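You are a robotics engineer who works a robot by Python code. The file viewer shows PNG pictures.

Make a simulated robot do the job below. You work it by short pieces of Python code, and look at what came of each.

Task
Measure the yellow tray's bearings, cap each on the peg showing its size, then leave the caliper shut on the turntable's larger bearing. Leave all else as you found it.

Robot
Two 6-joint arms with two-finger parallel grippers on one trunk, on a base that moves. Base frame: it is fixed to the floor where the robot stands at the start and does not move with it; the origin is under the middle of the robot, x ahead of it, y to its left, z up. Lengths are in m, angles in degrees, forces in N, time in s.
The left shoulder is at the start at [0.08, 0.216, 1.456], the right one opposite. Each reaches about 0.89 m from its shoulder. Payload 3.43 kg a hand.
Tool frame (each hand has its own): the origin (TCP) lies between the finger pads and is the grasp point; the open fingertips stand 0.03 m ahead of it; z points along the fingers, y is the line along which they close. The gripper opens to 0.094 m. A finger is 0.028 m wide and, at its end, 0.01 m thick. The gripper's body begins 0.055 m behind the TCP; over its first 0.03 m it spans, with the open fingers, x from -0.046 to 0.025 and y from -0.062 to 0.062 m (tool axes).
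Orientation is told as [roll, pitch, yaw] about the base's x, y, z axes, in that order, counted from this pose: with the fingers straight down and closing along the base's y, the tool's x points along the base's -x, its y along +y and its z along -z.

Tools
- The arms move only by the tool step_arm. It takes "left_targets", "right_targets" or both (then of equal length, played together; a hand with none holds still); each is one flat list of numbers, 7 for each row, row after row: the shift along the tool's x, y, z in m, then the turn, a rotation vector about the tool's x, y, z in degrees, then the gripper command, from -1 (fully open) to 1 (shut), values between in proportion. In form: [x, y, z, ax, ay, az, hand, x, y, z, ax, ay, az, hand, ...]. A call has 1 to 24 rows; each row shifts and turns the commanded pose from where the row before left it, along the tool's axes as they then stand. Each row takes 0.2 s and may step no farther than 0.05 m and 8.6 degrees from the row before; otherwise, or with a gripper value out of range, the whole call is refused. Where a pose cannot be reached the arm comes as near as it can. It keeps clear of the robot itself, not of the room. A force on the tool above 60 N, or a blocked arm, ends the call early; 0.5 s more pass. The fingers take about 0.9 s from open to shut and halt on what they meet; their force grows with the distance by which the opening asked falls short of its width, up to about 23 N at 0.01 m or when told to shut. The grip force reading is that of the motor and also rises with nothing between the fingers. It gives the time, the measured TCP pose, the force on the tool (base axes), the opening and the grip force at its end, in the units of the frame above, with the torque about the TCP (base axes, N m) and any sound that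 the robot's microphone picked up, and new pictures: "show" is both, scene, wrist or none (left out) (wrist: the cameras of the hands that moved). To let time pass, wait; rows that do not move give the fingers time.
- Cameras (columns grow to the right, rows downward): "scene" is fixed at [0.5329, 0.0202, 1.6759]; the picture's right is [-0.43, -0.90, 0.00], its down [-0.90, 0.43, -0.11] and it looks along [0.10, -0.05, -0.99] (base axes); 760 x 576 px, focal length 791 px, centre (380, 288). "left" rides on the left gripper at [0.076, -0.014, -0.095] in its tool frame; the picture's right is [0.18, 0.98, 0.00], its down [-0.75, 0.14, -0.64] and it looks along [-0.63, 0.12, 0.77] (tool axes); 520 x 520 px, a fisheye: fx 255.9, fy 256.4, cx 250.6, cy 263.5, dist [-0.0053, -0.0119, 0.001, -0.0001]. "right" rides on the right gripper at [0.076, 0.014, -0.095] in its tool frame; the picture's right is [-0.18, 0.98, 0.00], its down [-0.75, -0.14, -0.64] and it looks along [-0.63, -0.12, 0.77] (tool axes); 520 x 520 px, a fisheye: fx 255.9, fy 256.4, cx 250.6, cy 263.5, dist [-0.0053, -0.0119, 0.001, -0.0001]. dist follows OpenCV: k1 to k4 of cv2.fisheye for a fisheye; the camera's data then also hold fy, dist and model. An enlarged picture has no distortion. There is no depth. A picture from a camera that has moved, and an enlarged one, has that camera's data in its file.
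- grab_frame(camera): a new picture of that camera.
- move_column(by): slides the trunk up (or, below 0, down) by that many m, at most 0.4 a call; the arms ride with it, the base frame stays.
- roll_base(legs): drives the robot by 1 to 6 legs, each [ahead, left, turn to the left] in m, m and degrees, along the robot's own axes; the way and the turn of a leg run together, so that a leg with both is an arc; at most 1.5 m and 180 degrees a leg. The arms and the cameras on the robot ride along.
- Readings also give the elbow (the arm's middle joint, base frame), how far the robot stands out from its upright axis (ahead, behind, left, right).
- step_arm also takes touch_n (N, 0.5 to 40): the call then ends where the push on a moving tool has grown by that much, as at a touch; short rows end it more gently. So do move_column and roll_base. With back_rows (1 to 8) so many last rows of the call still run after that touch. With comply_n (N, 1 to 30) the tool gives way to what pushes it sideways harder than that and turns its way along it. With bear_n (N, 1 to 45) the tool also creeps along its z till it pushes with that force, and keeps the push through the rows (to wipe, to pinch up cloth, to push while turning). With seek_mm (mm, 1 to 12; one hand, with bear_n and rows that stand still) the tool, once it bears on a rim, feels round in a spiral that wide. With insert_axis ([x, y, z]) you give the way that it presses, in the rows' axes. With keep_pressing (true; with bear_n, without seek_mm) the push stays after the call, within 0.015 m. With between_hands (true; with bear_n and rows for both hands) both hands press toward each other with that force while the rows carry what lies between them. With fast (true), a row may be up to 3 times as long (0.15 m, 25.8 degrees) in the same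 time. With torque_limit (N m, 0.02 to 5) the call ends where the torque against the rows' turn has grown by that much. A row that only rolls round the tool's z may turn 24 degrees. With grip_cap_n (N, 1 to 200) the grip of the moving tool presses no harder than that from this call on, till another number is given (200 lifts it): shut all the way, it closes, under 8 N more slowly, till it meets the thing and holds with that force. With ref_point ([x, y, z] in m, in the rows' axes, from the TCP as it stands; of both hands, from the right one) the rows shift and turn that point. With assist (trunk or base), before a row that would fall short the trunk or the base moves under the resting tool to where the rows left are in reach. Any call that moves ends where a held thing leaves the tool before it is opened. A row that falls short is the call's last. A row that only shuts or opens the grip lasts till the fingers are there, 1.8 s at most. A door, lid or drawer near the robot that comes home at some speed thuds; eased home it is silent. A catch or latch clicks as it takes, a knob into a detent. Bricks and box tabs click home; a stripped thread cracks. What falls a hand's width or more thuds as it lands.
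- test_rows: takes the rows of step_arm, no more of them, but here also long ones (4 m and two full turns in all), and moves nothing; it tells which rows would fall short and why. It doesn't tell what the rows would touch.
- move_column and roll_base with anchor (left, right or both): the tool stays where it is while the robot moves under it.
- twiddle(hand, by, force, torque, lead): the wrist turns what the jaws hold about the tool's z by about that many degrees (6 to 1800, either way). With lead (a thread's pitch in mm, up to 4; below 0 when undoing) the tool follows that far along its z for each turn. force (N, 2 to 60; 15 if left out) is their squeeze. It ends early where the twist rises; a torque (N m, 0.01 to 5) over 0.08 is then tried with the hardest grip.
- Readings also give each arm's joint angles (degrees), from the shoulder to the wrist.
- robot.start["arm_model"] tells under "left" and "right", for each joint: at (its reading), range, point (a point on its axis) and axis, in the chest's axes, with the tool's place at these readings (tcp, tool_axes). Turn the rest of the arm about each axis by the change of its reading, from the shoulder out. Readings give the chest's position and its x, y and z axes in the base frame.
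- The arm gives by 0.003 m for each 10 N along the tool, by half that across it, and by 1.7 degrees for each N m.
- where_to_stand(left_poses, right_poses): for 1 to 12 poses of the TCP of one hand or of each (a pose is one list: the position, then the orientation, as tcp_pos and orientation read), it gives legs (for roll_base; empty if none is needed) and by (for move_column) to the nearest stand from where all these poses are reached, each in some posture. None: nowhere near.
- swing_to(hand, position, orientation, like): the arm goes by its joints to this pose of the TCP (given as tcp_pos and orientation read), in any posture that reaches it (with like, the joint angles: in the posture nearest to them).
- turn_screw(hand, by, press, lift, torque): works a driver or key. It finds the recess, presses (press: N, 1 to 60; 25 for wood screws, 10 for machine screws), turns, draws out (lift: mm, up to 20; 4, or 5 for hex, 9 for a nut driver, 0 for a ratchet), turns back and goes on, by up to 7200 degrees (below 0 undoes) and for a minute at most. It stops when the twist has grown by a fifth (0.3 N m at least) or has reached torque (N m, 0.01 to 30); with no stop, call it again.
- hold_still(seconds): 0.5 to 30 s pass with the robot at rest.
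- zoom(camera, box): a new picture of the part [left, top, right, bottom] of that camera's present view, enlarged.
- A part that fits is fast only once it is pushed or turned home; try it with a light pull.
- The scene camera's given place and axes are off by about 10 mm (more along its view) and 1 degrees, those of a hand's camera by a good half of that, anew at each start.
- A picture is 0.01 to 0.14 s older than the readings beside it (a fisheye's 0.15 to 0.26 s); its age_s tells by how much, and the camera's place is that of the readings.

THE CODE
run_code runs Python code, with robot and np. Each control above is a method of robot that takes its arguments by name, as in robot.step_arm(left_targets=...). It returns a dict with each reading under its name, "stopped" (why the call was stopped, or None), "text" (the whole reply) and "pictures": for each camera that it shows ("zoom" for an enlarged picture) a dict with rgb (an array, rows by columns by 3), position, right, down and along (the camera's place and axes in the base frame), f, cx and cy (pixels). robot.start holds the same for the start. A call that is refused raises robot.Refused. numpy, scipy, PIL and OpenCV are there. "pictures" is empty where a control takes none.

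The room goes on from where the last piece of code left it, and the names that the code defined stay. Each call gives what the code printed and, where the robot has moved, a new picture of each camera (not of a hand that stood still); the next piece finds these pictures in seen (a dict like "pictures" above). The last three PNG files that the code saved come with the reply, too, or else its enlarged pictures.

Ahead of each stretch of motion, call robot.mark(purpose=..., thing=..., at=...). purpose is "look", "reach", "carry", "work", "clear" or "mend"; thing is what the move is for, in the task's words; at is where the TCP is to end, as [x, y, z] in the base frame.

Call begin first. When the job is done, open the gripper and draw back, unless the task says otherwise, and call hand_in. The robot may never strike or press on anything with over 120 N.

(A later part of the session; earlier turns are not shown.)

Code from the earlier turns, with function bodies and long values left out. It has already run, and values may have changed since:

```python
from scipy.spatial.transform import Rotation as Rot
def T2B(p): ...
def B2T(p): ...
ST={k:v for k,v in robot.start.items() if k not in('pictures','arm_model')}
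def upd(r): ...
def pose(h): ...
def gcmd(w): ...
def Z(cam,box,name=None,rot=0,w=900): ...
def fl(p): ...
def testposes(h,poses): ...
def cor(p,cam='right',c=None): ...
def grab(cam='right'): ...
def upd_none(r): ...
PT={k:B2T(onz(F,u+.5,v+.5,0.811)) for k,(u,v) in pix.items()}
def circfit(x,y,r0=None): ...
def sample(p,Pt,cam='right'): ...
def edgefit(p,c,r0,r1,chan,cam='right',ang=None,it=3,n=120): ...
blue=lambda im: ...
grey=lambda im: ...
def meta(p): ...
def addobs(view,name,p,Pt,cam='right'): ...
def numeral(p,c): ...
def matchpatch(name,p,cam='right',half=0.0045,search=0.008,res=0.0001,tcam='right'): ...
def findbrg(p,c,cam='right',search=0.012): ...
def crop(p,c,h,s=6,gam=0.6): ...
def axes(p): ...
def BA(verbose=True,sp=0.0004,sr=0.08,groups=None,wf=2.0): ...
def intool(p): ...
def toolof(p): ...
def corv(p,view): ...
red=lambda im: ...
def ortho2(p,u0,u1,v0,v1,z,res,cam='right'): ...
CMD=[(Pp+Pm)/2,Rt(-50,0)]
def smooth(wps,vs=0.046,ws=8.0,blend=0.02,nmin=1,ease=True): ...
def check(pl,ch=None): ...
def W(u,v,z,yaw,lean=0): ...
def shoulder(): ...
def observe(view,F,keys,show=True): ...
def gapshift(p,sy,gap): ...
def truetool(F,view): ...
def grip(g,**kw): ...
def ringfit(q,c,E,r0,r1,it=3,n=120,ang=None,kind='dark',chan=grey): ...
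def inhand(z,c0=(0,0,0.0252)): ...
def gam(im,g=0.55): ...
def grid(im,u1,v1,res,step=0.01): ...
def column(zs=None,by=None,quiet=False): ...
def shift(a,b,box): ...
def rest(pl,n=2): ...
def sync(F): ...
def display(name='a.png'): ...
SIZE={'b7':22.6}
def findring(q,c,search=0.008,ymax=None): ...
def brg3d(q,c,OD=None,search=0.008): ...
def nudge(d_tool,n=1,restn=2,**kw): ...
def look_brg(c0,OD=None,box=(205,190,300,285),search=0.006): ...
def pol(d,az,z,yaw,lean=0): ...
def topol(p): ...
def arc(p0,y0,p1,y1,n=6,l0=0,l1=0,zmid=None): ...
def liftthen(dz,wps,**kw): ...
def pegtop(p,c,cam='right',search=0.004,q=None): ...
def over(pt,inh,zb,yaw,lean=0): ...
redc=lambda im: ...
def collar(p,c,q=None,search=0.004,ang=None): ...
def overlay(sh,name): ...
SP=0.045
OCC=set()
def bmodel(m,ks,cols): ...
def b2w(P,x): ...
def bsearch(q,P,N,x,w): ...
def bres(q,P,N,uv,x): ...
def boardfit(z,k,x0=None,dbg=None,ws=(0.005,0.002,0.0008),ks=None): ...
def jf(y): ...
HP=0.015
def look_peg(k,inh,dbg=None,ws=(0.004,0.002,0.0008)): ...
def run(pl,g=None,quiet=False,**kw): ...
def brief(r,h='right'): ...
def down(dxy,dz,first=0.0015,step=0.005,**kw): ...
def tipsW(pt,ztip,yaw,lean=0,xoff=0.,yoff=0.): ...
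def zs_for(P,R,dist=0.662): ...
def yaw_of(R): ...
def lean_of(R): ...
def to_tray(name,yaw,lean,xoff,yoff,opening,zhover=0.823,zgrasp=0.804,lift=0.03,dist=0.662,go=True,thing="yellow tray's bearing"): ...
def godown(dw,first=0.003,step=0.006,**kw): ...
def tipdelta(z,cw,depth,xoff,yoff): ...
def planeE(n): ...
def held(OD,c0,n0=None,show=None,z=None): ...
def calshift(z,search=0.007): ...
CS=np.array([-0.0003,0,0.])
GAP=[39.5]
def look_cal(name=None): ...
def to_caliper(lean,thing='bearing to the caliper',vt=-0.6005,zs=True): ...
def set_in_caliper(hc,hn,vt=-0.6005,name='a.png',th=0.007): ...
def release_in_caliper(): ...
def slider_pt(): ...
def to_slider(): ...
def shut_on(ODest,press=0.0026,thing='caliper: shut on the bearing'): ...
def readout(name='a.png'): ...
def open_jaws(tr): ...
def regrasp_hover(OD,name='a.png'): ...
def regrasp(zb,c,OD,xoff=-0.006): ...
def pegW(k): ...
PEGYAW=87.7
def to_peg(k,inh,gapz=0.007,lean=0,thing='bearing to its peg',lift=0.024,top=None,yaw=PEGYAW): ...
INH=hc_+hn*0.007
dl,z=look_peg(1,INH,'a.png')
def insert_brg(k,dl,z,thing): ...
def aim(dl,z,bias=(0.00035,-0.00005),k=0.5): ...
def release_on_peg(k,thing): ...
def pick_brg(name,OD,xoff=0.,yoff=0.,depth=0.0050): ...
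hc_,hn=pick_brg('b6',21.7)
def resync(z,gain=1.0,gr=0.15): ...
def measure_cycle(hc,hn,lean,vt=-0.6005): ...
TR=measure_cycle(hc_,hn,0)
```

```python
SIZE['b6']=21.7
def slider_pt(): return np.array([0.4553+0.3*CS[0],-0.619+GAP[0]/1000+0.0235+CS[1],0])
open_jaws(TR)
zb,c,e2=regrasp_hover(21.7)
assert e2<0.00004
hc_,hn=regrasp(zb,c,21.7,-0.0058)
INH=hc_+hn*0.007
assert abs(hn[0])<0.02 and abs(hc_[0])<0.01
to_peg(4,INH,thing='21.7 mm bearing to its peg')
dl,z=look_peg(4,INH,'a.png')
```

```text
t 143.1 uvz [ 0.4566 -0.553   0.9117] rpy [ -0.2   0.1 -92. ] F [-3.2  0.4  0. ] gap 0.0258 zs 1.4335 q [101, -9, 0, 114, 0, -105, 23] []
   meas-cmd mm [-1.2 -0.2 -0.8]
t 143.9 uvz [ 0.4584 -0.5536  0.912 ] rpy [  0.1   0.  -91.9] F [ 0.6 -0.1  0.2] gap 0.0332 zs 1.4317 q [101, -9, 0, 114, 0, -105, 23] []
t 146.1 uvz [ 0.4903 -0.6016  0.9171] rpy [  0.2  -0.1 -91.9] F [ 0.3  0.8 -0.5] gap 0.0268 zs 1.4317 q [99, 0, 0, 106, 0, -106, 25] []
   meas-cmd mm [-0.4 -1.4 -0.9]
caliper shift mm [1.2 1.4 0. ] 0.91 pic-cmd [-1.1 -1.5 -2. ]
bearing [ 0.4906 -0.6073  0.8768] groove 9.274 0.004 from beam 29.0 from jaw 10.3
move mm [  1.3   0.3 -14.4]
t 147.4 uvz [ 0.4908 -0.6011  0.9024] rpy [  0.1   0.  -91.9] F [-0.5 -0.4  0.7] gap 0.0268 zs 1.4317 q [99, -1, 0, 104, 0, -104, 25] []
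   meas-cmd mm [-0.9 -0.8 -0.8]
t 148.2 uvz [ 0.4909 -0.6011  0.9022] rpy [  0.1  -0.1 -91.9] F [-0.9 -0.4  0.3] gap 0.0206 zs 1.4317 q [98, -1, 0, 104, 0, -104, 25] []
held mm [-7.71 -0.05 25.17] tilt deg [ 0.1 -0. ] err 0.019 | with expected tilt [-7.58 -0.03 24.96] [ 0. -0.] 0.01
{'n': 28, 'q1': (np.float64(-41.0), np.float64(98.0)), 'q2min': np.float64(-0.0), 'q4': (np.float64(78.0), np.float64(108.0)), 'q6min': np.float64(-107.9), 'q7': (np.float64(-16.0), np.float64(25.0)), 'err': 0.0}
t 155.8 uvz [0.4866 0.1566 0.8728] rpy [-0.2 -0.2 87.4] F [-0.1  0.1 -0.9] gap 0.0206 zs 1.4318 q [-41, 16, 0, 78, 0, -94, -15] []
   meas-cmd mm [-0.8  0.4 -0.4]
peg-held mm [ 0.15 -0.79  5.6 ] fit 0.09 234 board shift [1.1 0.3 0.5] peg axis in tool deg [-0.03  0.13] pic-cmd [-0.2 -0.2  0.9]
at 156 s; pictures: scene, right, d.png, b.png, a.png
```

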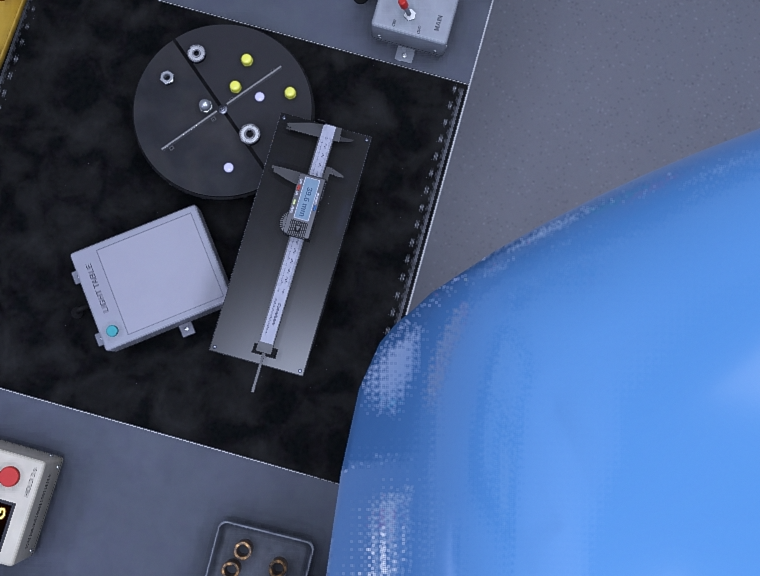

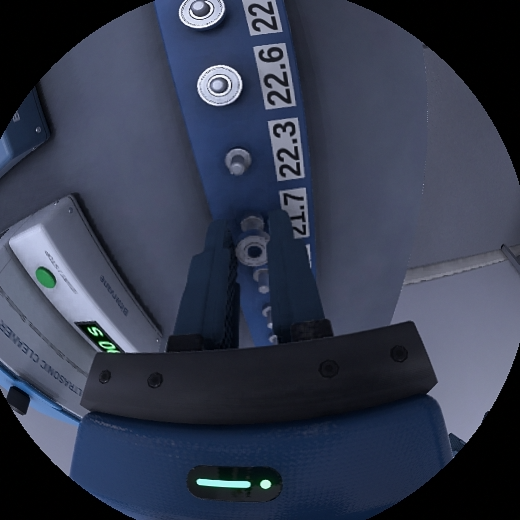

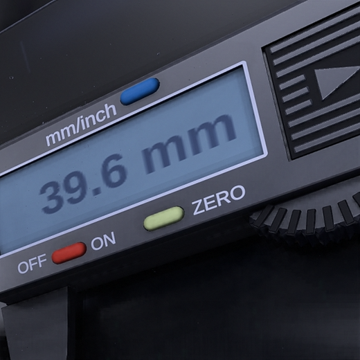

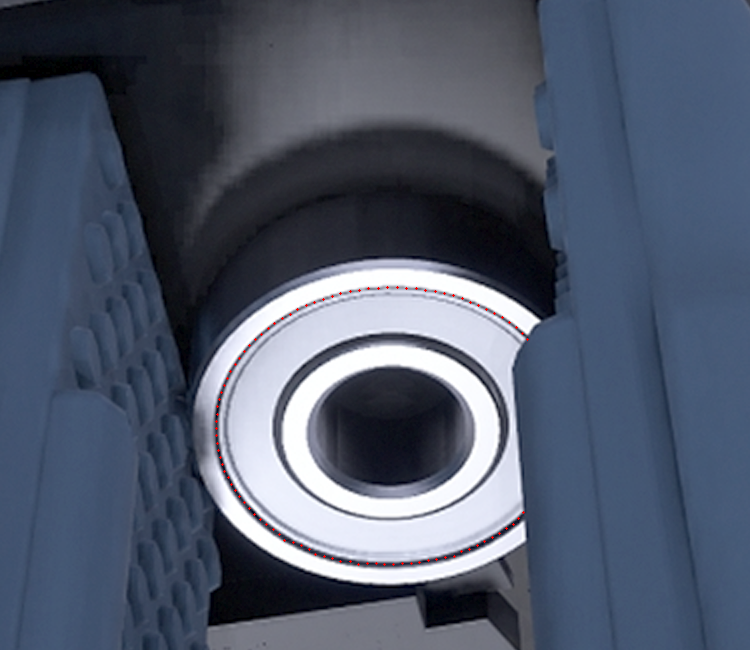

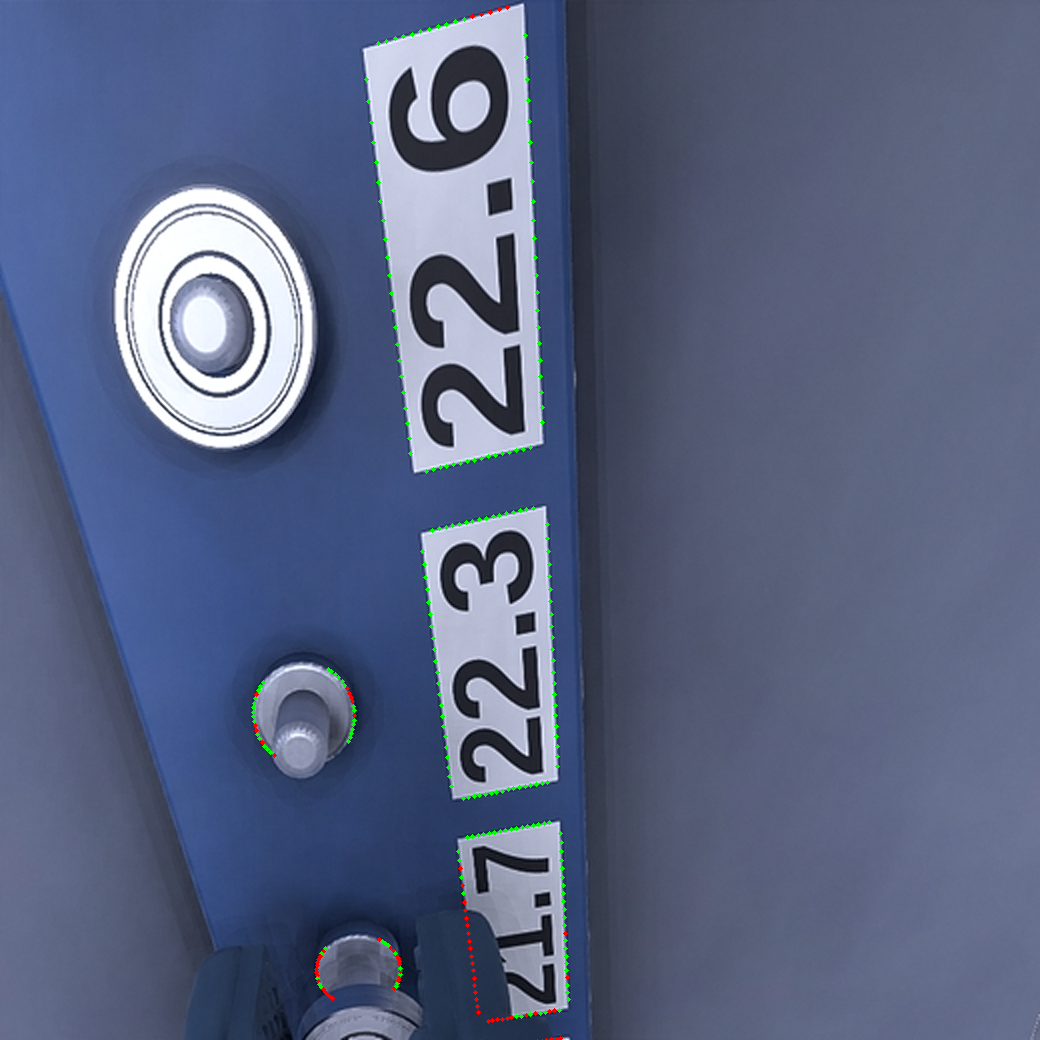

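```python
GAP[0]=39.6
dl2,z2=insert_brg(4,dl,z,'21.7 mm bearing onto its peg')
Z('right',[205,195,300,290],'a.png',w=600)
assert dl2[2]<-0.0140
release_on_peg(4,'21.7 mm bearing on its peg')
to_tray('b3',-15,0,0,0,0.033,zhover=0.825)
hc_,hn=pick_brg('b3',23.2)
```

```text
aim mm [-0.36 -0.59] e [-0.3  0.3  0.7]
t 157.4 uvz [0.4888 0.1573 0.852 ] rpy [-0.3 -0.1 87.4] F [ 2.2 -1.2  0.3] gap 0.0206 zs 1.4317 q [-41, 16, 0, 74, 0, -90, -14] []
   meas-cmd mm [0.8 0.8 0.4]
peg-held mm [  0.81  -0.05 -14.75] fit 0.1 195 board shift [ 0.8 -0.8 -0.7] peg axis in tool deg [0.01 0.17] pic-cmd [0.3 0.  0.9]
t 158.9 uvz [0.4888 0.1575 0.8518] rpy [-0.3  0.  87.9] F [-0.1 -0.3 -0.9] gap 0.0278 zs 1.4317 q [-41, 16, 0, 74, 0, -90, -15] []
zs 1.327 {'n': 24, 'q1': (np.float64(-41.0), np.float64(62.0)), 'q2min': np.float64(16.0), 'q4': (np.float64(47.0), np.float64(84.0)), 'q6min': np.float64(-103.2), 'q7': (np.float64(-15.0), np.float64(-15.0)), 'err': 0.0}
t 164.2 uvz [ 0.8661 -0.5769  0.9605] rpy [  0.1   0.1 -15. ] F [ 0.1 -0.9  0. ] gap 0.0326 zs 1.4317 q [62, 44, 0, 48, 0, -92, -15] []
   meas-cmd mm [-1.7  0.5  0.6]
t 166.0 uvz [ 0.8654 -0.5782  0.857 ] rpy [  0.1   0.1 -15. ] F [-1.1  0.1  0.1] gap 0.0326 zs 1.3308 q [62, 44, 0, 48, 0, -91, -15] []
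   meas-cmd mm [-2.4 -0.8 -2. ]
b3 [ 0.8675 -0.5752  0.8103] expected [ 0.8678 -0.5774  0.809 ] 10.181 0.019
move mm [  2.2   0.7 -22. ]
t 168.1 uvz [ 0.8683 -0.5745  0.8348] rpy [  0.1   0.1 -15. ] F [ 0.1  0.2 -0.2] gap 0.0326 zs 1.3307 q [62, 45, 0, 41, 0, -86, -15] []
   meas-cmd mm [-0.7  2.  -1.4]
t 168.9 uvz [ 0.8682 -0.5746  0.8348] rpy [  0.1   0.1 -15. ] F [ 0.8 -1.1 -0.2] gap 0.0225 zs 1.3307 q [62, 45, 0, 41, 0, -86, -15] []
held mm [-0.14 -0.08 24.83] tilt deg [-0.2  0.2] err 0.003 | with expected tilt [ 0.05 -0.03 24.56] [-0. -0.] 0.011
at 169 s; pictures: scene, right, left, a.png, b.png
```

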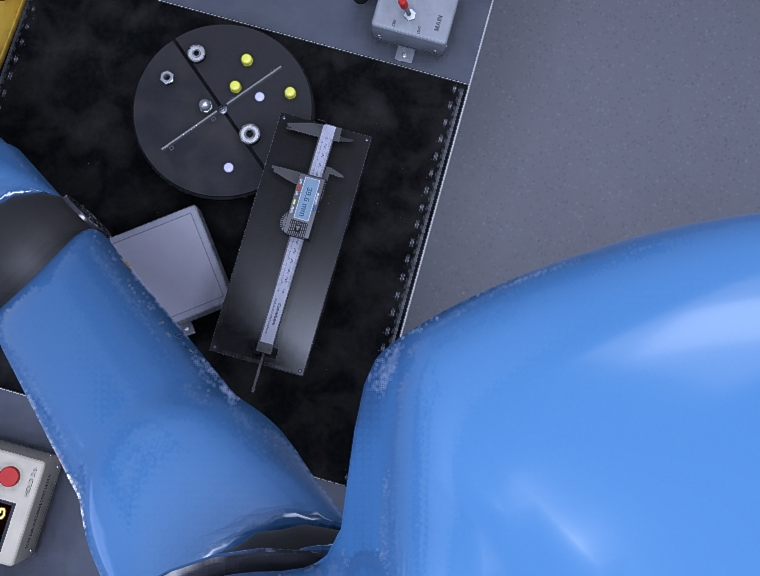

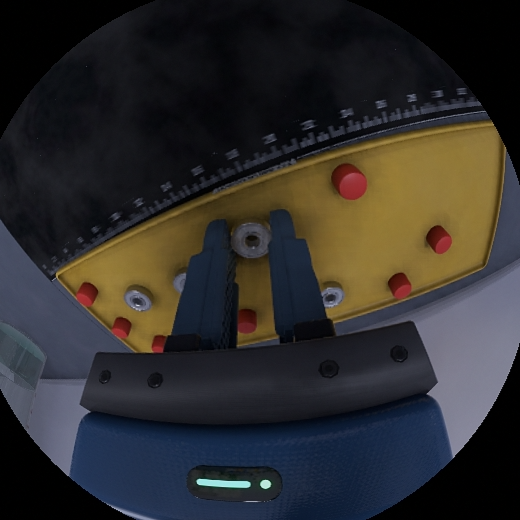

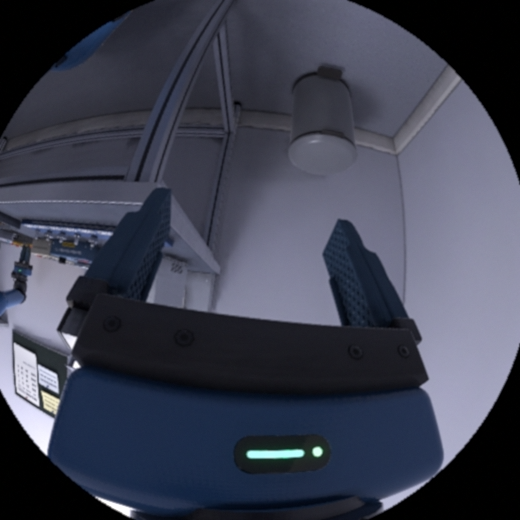

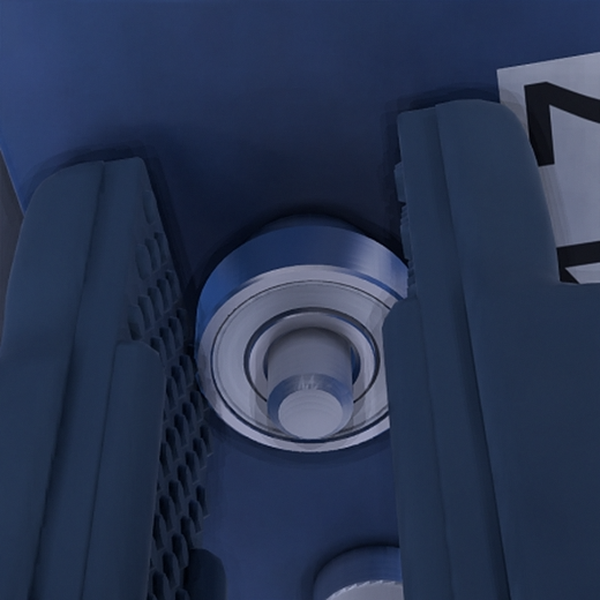

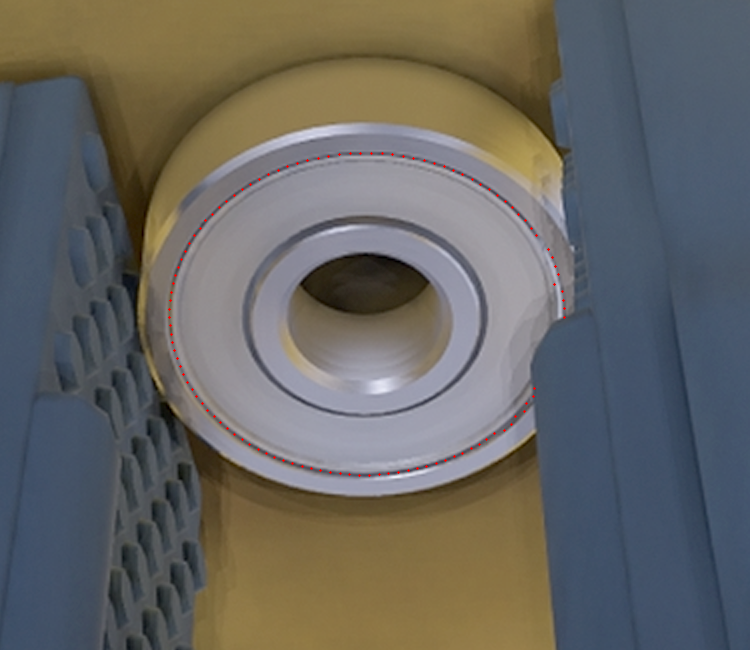

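```python
resync(grab(),0.3)
TR=measure_cycle(hc_,hn,0)
```

```text
t 171.3 uvz [ 0.8674 -0.5749  0.9349] rpy [  0.1   0.2 -15. ] F [-0.1 -0.8  0.3] gap 0.0224 zs 1.4286 q [62, 45, 0, 42, 0, -87, -15] []
   meas-cmd mm [-1.4  1.1  1.4]
{'n': 13, 'q1': (np.float64(64.0), np.float64(99.0)), 'q2min': np.float64(-0.0), 'q4': (np.float64(49.0), np.float64(108.0)), 'q6min': np.float64(-109.0), 'q7': (np.float64(-12.0), np.float64(28.0)), 'err': 0.0}
t 174.3 uvz [ 0.4887 -0.5972  0.9227] rpy [  0.2  -0.2 -91.9] F [-0.1  0.6  0.1] gap 0.0224 zs 1.4286 q [99, -1, 0, 108, 0, -107, 25] []
   meas-cmd mm [-2.4  1.7  2.7]
caliper shift mm [1.3 1.3 0. ] 0.9 pic-cmd [-1.2  0.9  1.1]
move mm [  0.9  -1.2 -20.1]
t 175.8 uvz [ 0.4906 -0.598   0.9035] rpy [  0.2  -0.2 -91.9] F [-0.1 -1.1  1.4] gap 0.0224 zs 1.4286 q [98, -1, 0, 105, 0, -104, 25] []
   meas-cmd mm [-0.8  1.6  3.1]
bearing bottom z 0.8717
caliper shift mm [3.7 2.5 0. ] 0.85 pic-cmd [0.5 0.8 1.6]
t 176.6 uvz [ 0.4901 -0.5985  0.902 ] rpy [  0.2  -0.2 -91.9] F [-0.7  0.3  0.1] gap 0.0261 zs 1.4286 q [99, -1, 0, 105, 0, -104, 25] []
t 178.3 uvz [ 0.4548 -0.5523  0.9276] rpy [  0.1   0.2 -91.8] F [-0.3  0.3  0.3] gap 0.0382 zs 1.4286 q [102, -9, 0, 118, 0, -109, 22] []
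   meas-cmd mm [-1.2  1.7  1.6]
t 179.3 uvz [ 0.4553 -0.555   0.9134] rpy [  0.1   0.3 -91.8] F [0.2 0.4 1. ] gap 0.0382 zs 1.4286 q [101, -9, 0, 115, 0, -106, 22] []
   meas-cmd mm [-0.8 -1.   0.9]
t 179.8 uvz [ 0.4552 -0.555   0.9133] rpy [  0.    0.2 -91.7] F [0.  0.1 0.7] gap 0.0259 zs 1.4286 q [101, -9, 0, 115, 0, -106, 22] []
t 181.7 uvz [ 0.4557 -0.5731  0.913 ] rpy [ -0.1   0.3 -91.7] F [-0.3  4.9  1.7] gap 0.0259 zs 1.429 q [103, -6, 0, 112, 0, -107, 21] []
   meas-cmd mm [0.4 0.5 0.5]
at 182 s; pictures: scene, right, left, b.png, a.png
```

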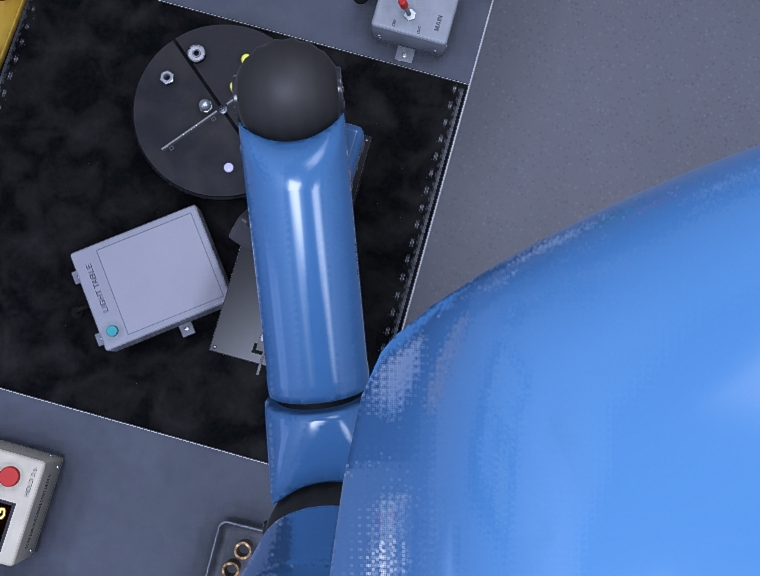

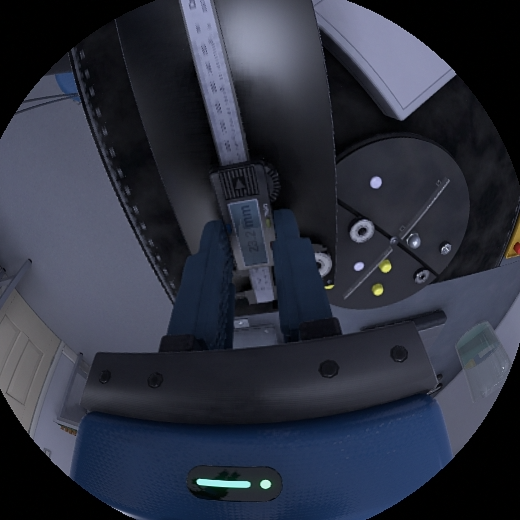

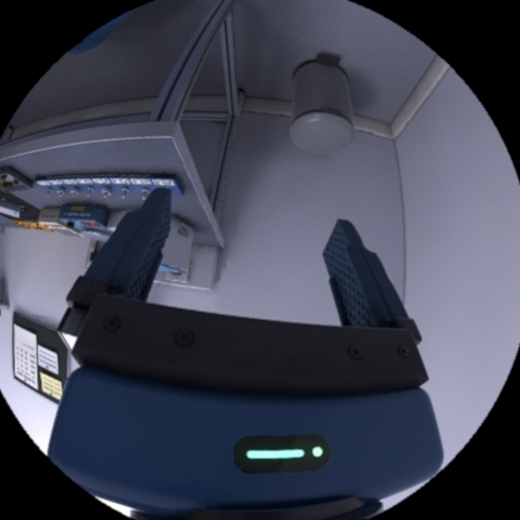

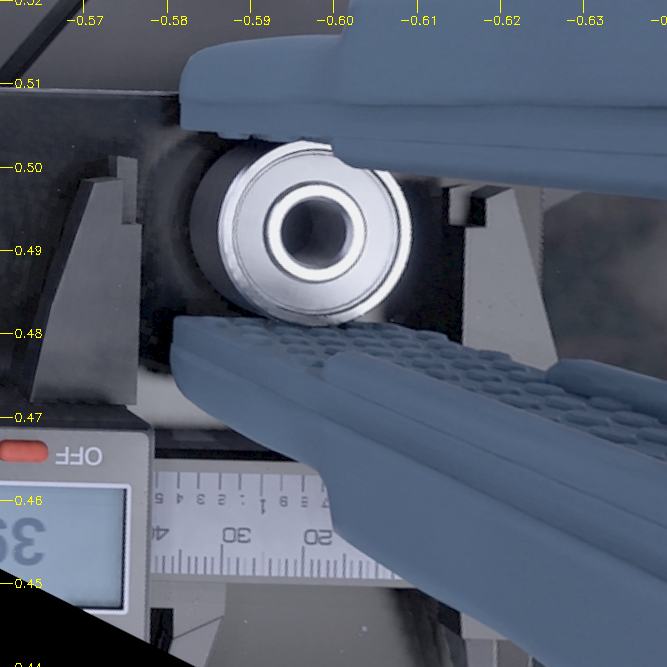

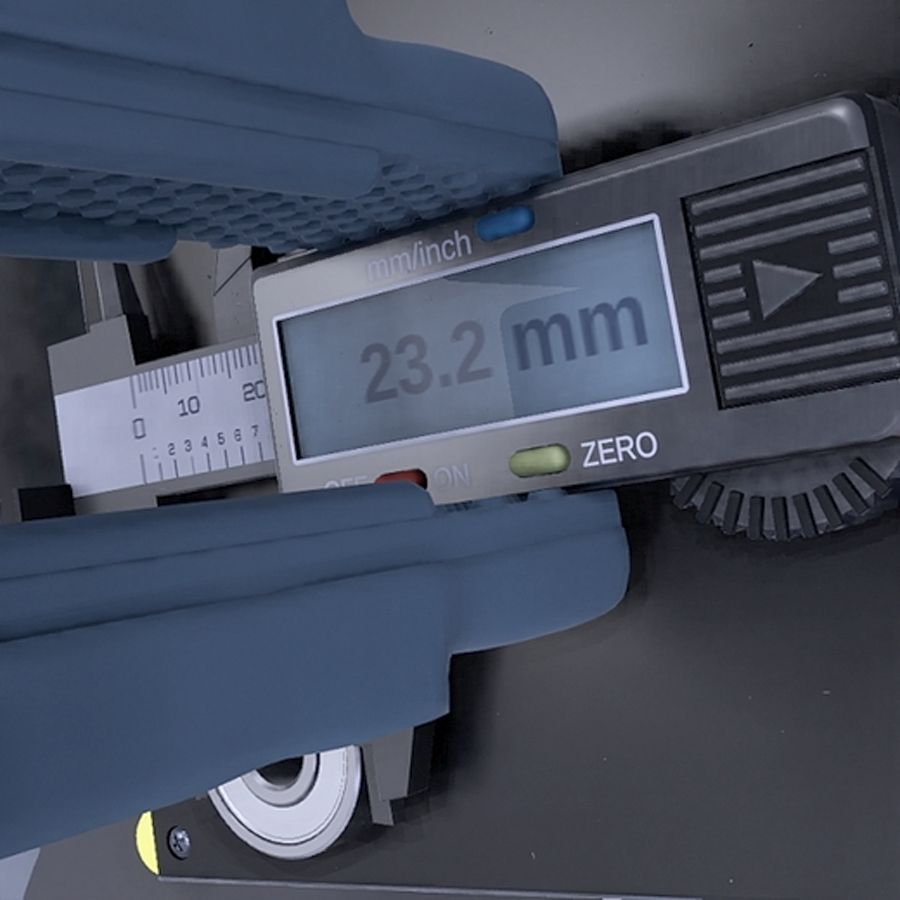

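```python
SIZE['b3']=23.2
open_jaws(TR+0.001)
zb,c,e2=regrasp_hover(23.2)
assert e2<0.00004
hc_,hn=regrasp(zb,c,23.2,-0.005)
INH=hc_+hn*0.007
assert abs(hn[0])<0.02 and abs(hc_[0])<0.01
w=[pol(0.33,a_,0.93,a_) for a_ in (-50,0,50)]+[over(pegW(0),INH,0.85,PEGYAW),over(pegW(0),INH,0.817,PEGYAW)]
t=testposes('right',w); print(t)
if 'every row' in t:
    to_peg(0,INH,thing='23.2 mm bearing to its peg')
    dl,z=look_peg(0,INH,'a.png')
```

```text
t 182.8 uvz [ 0.4561 -0.5543  0.9142] rpy [  0.1  -0.1 -91.9] F [-0.4 -0.5  0.8] gap 0.0259 zs 1.4284 q [101, -9, 0, 115, 0, -106, 22] []
   meas-cmd mm [ 0.  -1.3  1.7]
t 183.6 uvz [ 0.4563 -0.5542  0.9119] rpy [  0.    0.1 -92. ] F [-0.2 -0.2  0.5] gap 0.0332 zs 1.4284 q [101, -9, 0, 115, 0, -106, 23] []
t 185.5 uvz [ 0.4929 -0.6016  0.9173] rpy [  0.1   0.  -92. ] F [-0.1  0.2 -0.5] gap 0.028 zs 1.4284 q [98, 0, 0, 107, 0, -107, 26] []
   meas-cmd mm [ 1.6 -2.1 -0.7]
caliper shift mm [0.5 0.3 0. ] 0.91 pic-cmd [ 0.9 -3.1 -1.4]
bearing [ 0.4901 -0.608   0.8765] groove 9.992 0.011 from beam 29.2 from jaw 10.7
move mm [ -1.6  -0.4 -15.3]
t 186.9 uvz [ 0.4895 -0.5993  0.9043] rpy [  0.1   0.  -92. ] F [-0.1  0.2  0.1] gap 0.028 zs 1.4284 q [99, -1, 0, 105, 0, -104, 25] []
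   meas-cmd mm [-0.4  1.3  1.9]
t 187.7 uvz [ 0.4899 -0.5999  0.9042] rpy [  0.1  -0.1 -92. ] F [0.1 0.3 0.4] gap 0.0223 zs 1.4284 q [99, -1, 0, 105, 0, -104, 25] []
held mm [-6.67 -0.02 26.49] tilt deg [0.1 0. ] err 0.012 | with expected tilt [-6.45  0.02 26.13] [ 0. -0.] 0.009
every row is in reach
{'n': 27, 'q1': (np.float64(-32.0), np.float64(99.0)), 'q2min': np.float64(-11.0), 'q4': (np.float64(106.0), np.float64(117.0)), 'q6min': np.float64(-108.5), 'q7': (np.float64(-25.0), np.float64(25.0)), 'err': 0.0}
t 195.1 uvz [ 0.4783 -0.023   0.8748] rpy [ 0.   0.1 88. ] F [ 0.3 -0.  -0.9] gap 0.0223 zs 1.4284 q [-32, -11, 0, 110, 0, -99, -24] []
   meas-cmd mm [-1.9 -0.3  0.3]
peg-held mm [ 0.05 -0.95  6.36] fit 0.09 67 board shift [-0.1 -0.3  0. ] peg axis in tool deg [0.01 0.09] pic-cmd [0.3 1.1 0.6]
at 195 s; pictures: scene, right, d.png, b.png, a.png
```

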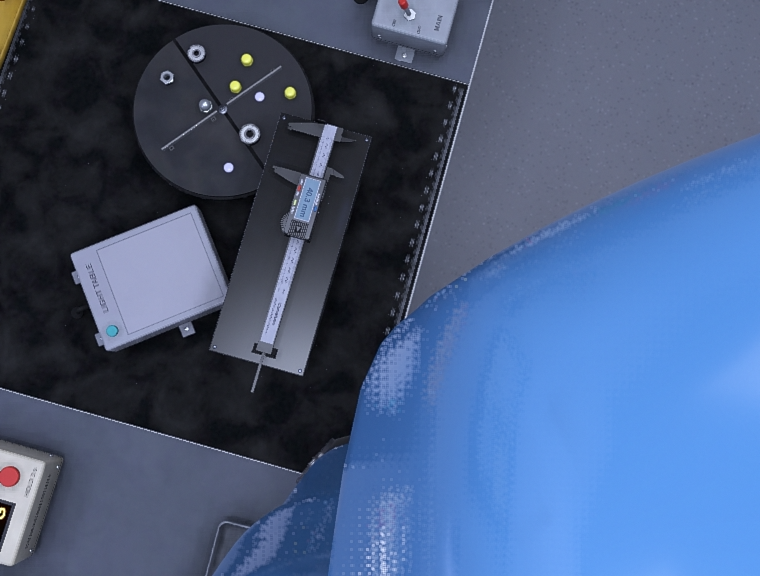

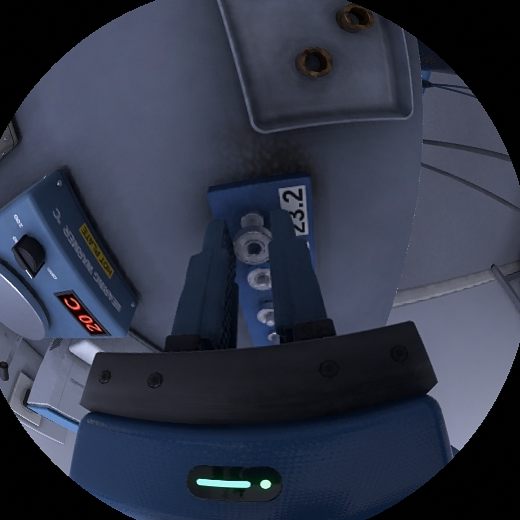

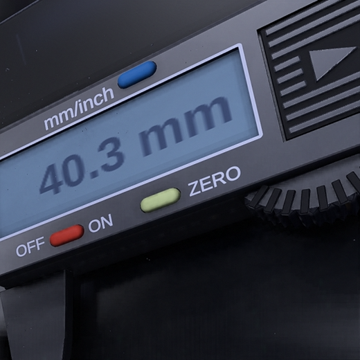

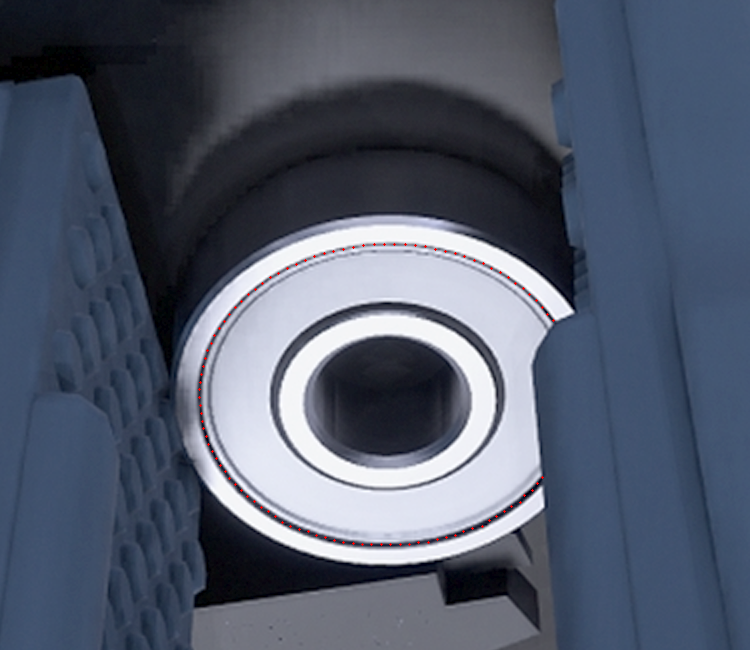

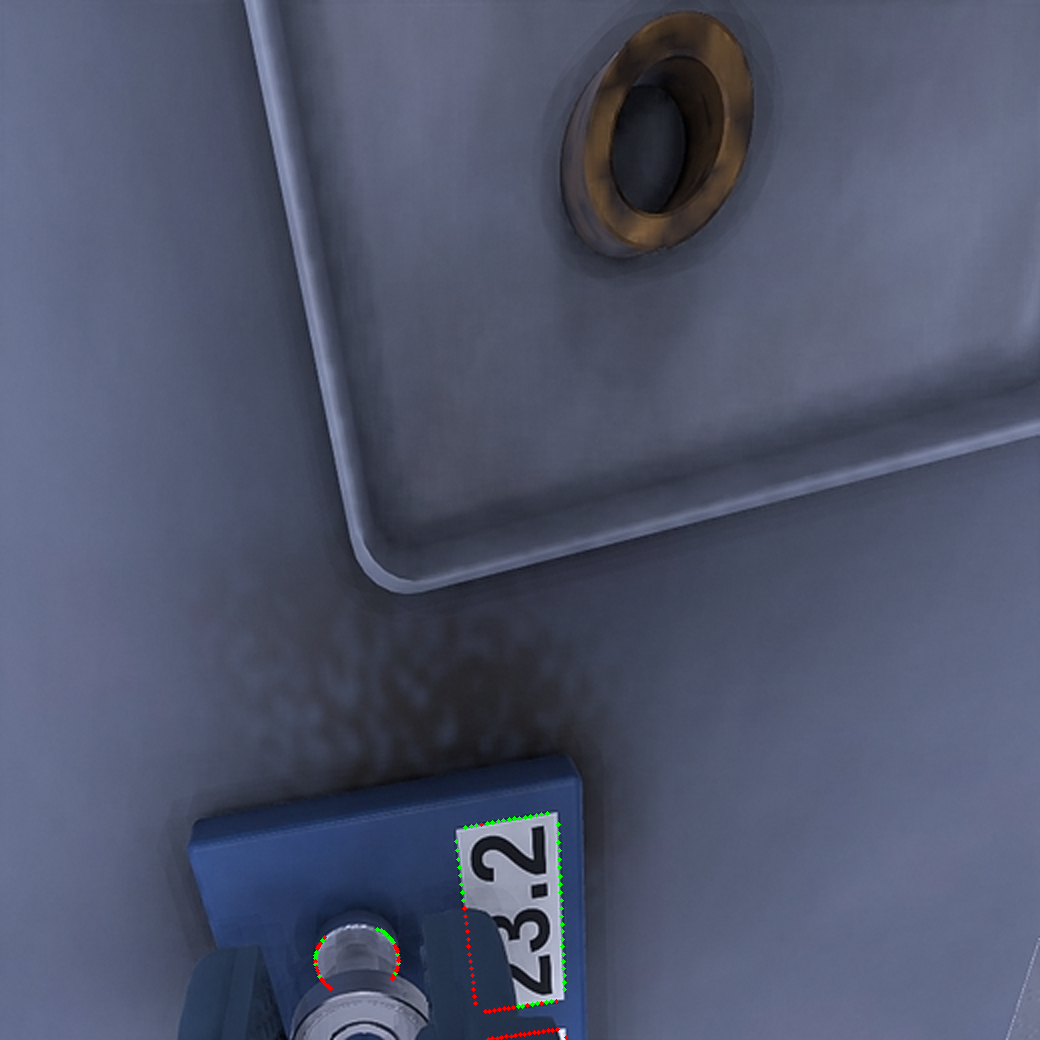

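```python
GAP[0]=40.3
def look_peg(k,inh,dbg=None,ws=(0.004,0.002,0.0008)):
    z=robot.zoom(camera='right',box=[195,55,365,245] if k>1 else ([205,115,340,250] if k==1 else [225,165,320,260]))['pictures']['zoom']
    x,d,e,n=boardfit(z,k,dbg=dbg,ws=ws); Pt_,Rt_=toolof(z)
    top=Rt_.T@(b2w(np.array([[0,k*SP,HP]]),x)[0]-Pt_); dl=top-np.asarray(inh)
    print('peg-held mm',(dl*1000).round(2),'fit',round(e,2),n,'board shift',(x[:3]*1000).round(1),np.degrees(x[3:]).round(2),'pic-cmd',(CMD[1].T@(Pt_-CMD[0])*1000).round(1))
    return dl,z
h2,n2=held(23.2,hc_)
dl,z=look_peg(0,INH)
dl2,z2=insert_brg(0,dl,z,'23.2 mm bearing onto its peg')
Z('right',[205,195,300,290],'a.png',w=600)
assert dl2[2]<-0.0140
release_on_peg(0,'23.2 mm bearing on its peg')
to_tray('b2',-33,4,0.001,0,0.031,zhover=0.826)
hc_,hn=pick_brg('b2',21.4,0.001,0,0.0047)
```

```text
held mm [-6.88 -0.06 26.86] tilt deg [-0.1 -0.1] err 0.017 | with expected tilt [-6.7  -0.02 26.6 ] [0. 0.] 0.02
peg-held mm [-0.19 -0.93  6.88] fit 0.12 86 board shift [-0.1 -0.  -0.5] [ 0.06 -0.06 -0.17] pic-cmd [0.3 1.1 0.6]
aim mm [-0.36 -0.14] e [0.4 1.5 0.2]
t 196.7 uvz [ 0.4802 -0.0226  0.8537] rpy [-0.3 -0.2 88. ] F [2.4 1.4 0.9] gap 0.0223 zs 1.428 q [-32, -11, 0, 107, 0, -95, -24] []
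   meas-cmd mm [-0.2 -0.3  1.8]
peg-held mm [  0.14  -0.08 -13.6 ] fit 0.08 46 board shift [ 0.2  0.4 -1.4] [ 0.05  0.01 -0.21] pic-cmd [-0.1  0.1 -0.5]
Traceback (most recent call last):
  File "code83", line 13, in <module>
    assert dl2[2]<-0.0140
           ^^^^^^^^^^^^^^
AssertionError
at 197 s; pictures: scene, right, a.png
```

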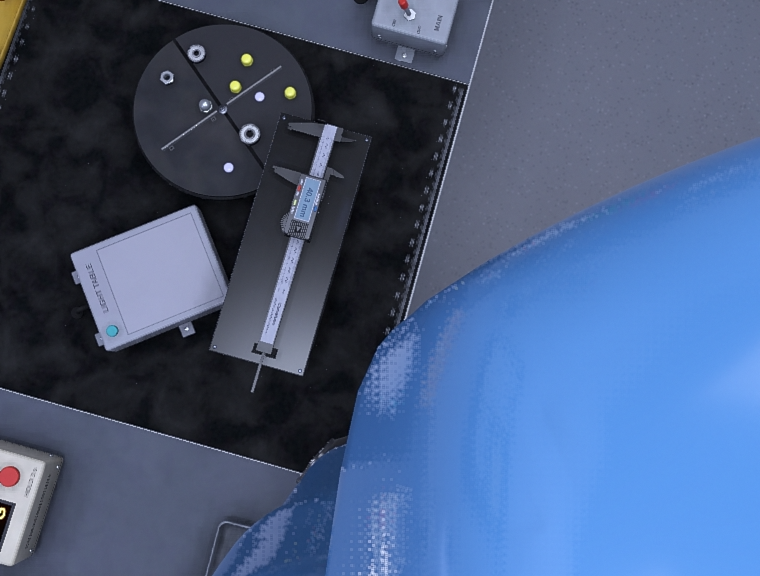

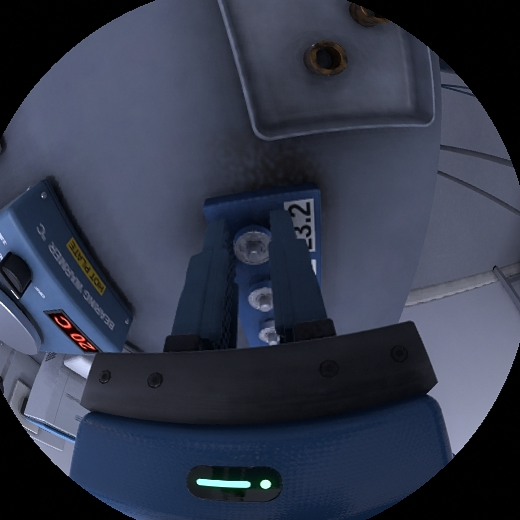

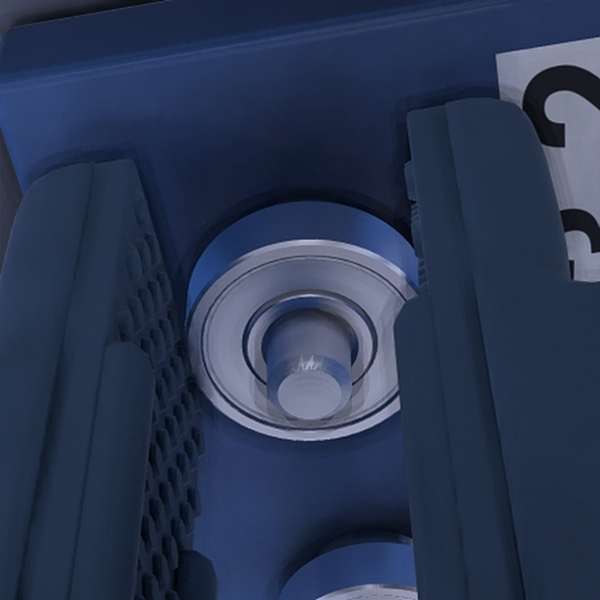

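```python
release_on_peg(0,'23.2 mm bearing on its peg')
Z('right',[205,195,300,290],'a.png',w=600)
to_tray('b2',-33,4,0.001,0,0.031,zhover=0.826)
hc_,hn=pick_brg('b2',21.4,0.001,0,0.0047)
```

```text
t 197.9 uvz [ 0.4795 -0.022   0.8534] rpy [-0.2 -0.2 88. ] F [-0.2  0.4 -0.4] gap 0.0293 zs 1.428 q [-32, -11, 0, 107, 0, -95, -24] []
zs 1.273 {'n': 22, 'q1': (np.float64(-32.0), np.float64(65.0)), 'q2min': np.float64(-11.0), 'q4': (np.float64(46.0), np.float64(113.0)), 'q6min': np.float64(-109.8), 'q7': (np.float64(-24.0), np.float64(-0.0)), 'err': 0.0}
t 202.8 uvz [ 0.8809 -0.6308  1.0126] rpy [  0.2  -3.8 -33. ] F [0.2 0.1 0.2] gap 0.0314 zs 1.428 q [66, 50, 0, 45, 0, -91, -1] []
   meas-cmd mm [ 0.2 -3.5  1.5]
t 205.2 uvz [ 0.8815 -0.631   0.8576] rpy [  0.1  -3.8 -33. ] F [ 0.8  0.4 -0.1] gap 0.0314 zs 1.2733 q [66, 50, 0, 45, 0, -91, -1] []
   meas-cmd mm [ 0.8 -3.8  1.2]
b2 [ 0.8808 -0.6269  0.8081] expected [ 0.8816 -0.6278  0.809 ] 9.121 0.002
move mm [ -0.9   4.8 -22.5]
t 207.2 uvz [ 0.8809 -0.6261  0.8352] rpy [  0.1  -3.8 -33. ] F [-0.2  0.4  2.6] gap 0.0314 zs 1.2733 q [65, 50, 0, 42, 0, -88, 0] []
   meas-cmd mm [ 0.9 -2.1  1.2]
t 208.0 uvz [ 0.8809 -0.6262  0.8352] rpy [  0.   -3.8 -32.9] F [-0.9 -0.3  2.3] gap 0.0207 zs 1.2732 q [65, 50, 0, 42, 0, -88, 0] []
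held mm [-0.3  -0.09 25.15] tilt deg [3.8 0.1] err 0.001 | with expected tilt [-0.12 -0.04 24.88] [ 4. -0.] 0.013
at 209 s; pictures: scene, right, left, a.png, b.png
```

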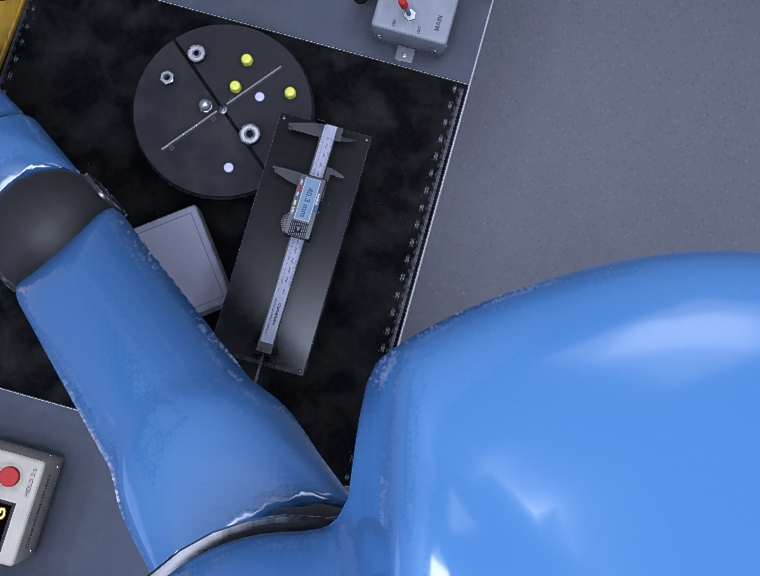

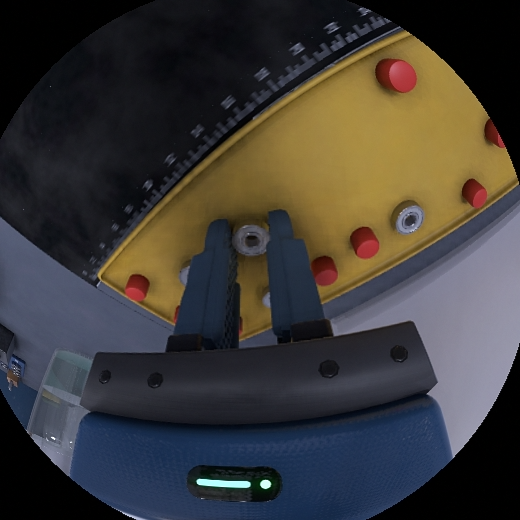

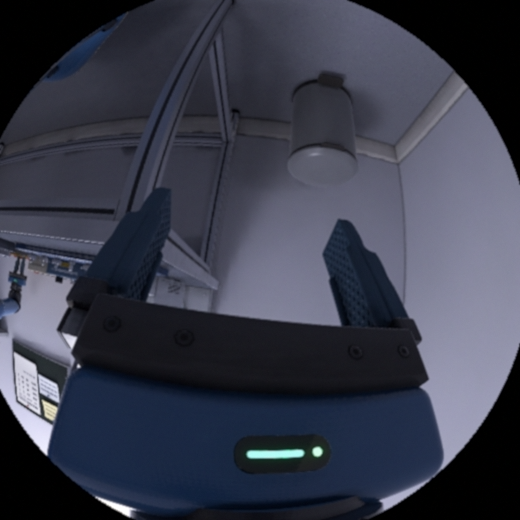

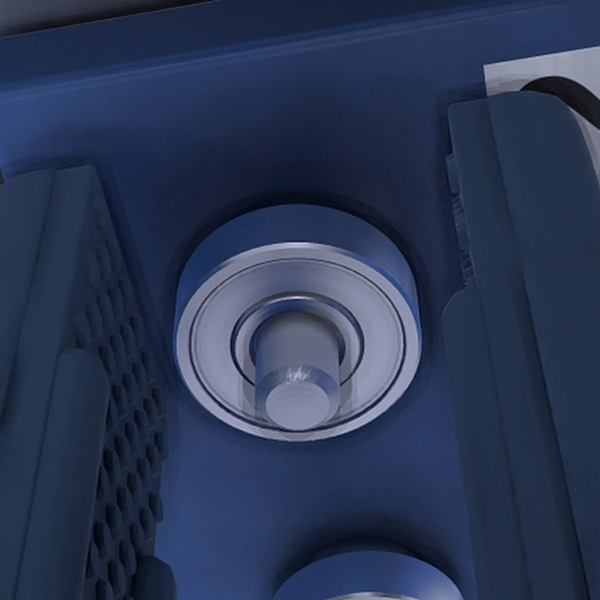

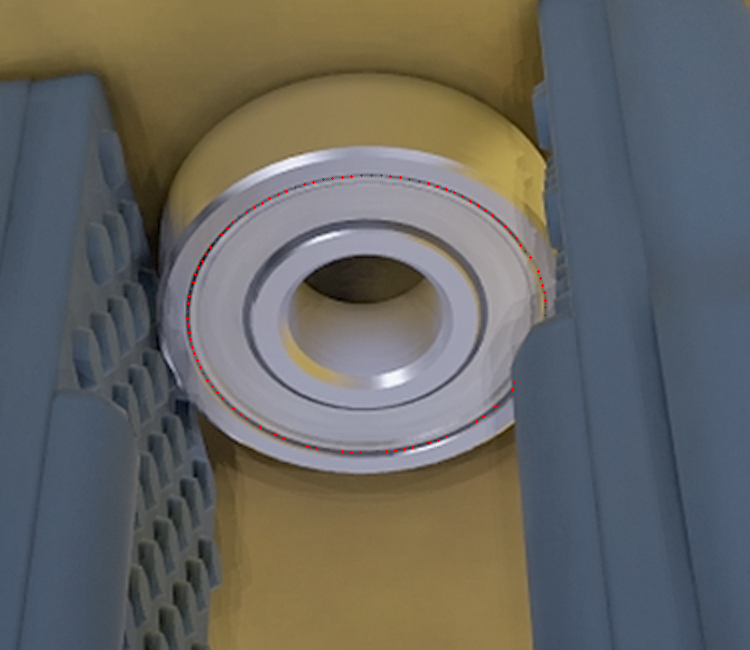

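```python
resync(grab(),0.5); CS[:]=[0.0012,0.0012,0]
TR=measure_cycle(hc_,hn,3.8)
```

```text
t 211.0 uvz [ 0.88   -0.6261  0.9926] rpy [  0.1  -4.  -33. ] F [ 1.  -0.5 -0.6] gap 0.0206 zs 1.4319 q [65, 49, 0, 42, 0, -88, 0] []
   meas-cmd mm [-0.3 -1.2 -0.5]
{'n': 12, 'q1': (np.float64(67.0), np.float64(97.0)), 'q2min': np.float64(-2.0), 'q4': (np.float64(51.0), np.float64(110.0)), 'q6min': np.float64(-105.7), 'q7': (np.float64(2.0), np.float64(29.0)), 'err': 0.0}
t 213.9 uvz [ 0.4908 -0.5965  0.9185] rpy [  0.   -4.  -91.9] F [-0.   0.5 -0.6] gap 0.0206 zs 1.4319 q [97, -3, 0, 109, -2, -103, 26] []
   meas-cmd mm [ 0.1  0.8 -1.4]
caliper shift mm [0.7 1.5 0. ] 0.91 pic-cmd [ 0.2 -0.1 -2.8]
move mm [ -0.7   0.4 -16. ]
t 215.8 uvz [ 0.4899 -0.5973  0.9025] rpy [  0.   -3.9 -91.9] F [-0.2  0.4  0.6] gap 0.0206 zs 1.4319 q [98, -3, 0, 107, -2, -100, 26] ["stopped in row 5 (right hand): the force on the tool changed by as much as was asked; the commanded pose now lies on the row's line, as far along as the tool got"]
   meas-cmd mm [-0.2 -0.5  0. ]
bearing bottom z 0.8704
caliper shift mm [1.  1.7 0. ] 0.9 pic-cmd [ 0.6 -0.7 -1.1]
t 216.4 uvz [ 0.4898 -0.5973  0.9025] rpy [  0.1  -3.9 -91.9] F [-0.2 -0.7  1.4] gap 0.0236 zs 1.4319 q [98, -3, 0, 107, -2, -100, 26] []
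t 217.9 uvz [ 0.4578 -0.554   0.926 ] rpy [ -0.1  -0.2 -91.8] F [-0.3  0.4  0.1] gap 0.0375 zs 1.4326 q [101, -9, 0, 117, 0, -108, 23] []
   meas-cmd mm [ 2.3 -0.4  0. ]
t 219.0 uvz [ 0.4557 -0.5544  0.9122] rpy [  0.    0.  -91.8] F [-0.1  0.1 -0.5] gap 0.0375 zs 1.4326 q [102, -9, 0, 114, 0, -106, 22] []
   meas-cmd mm [ 0.2 -0.8 -0.3]
t 219.7 uvz [ 0.4557 -0.5544  0.912 ] rpy [  0.    0.  -91.8] F [ 0.5 -0.1  0. ] gap 0.0259 zs 1.4326 q [102, -9, 0, 114, 0, -105, 22] []
t 221.6 uvz [ 0.4543 -0.5731  0.9136] rpy [ -0.1   0.4 -91.7] F [-0.3  4.3 -0.4] gap 0.0259 zs 1.4326 q [103, -6, 0, 112, 0, -106, 21] []
   meas-cmd mm [-0.5  2.5  1.1]
at 222 s; pictures: scene, right, left, b.png, a.png
```

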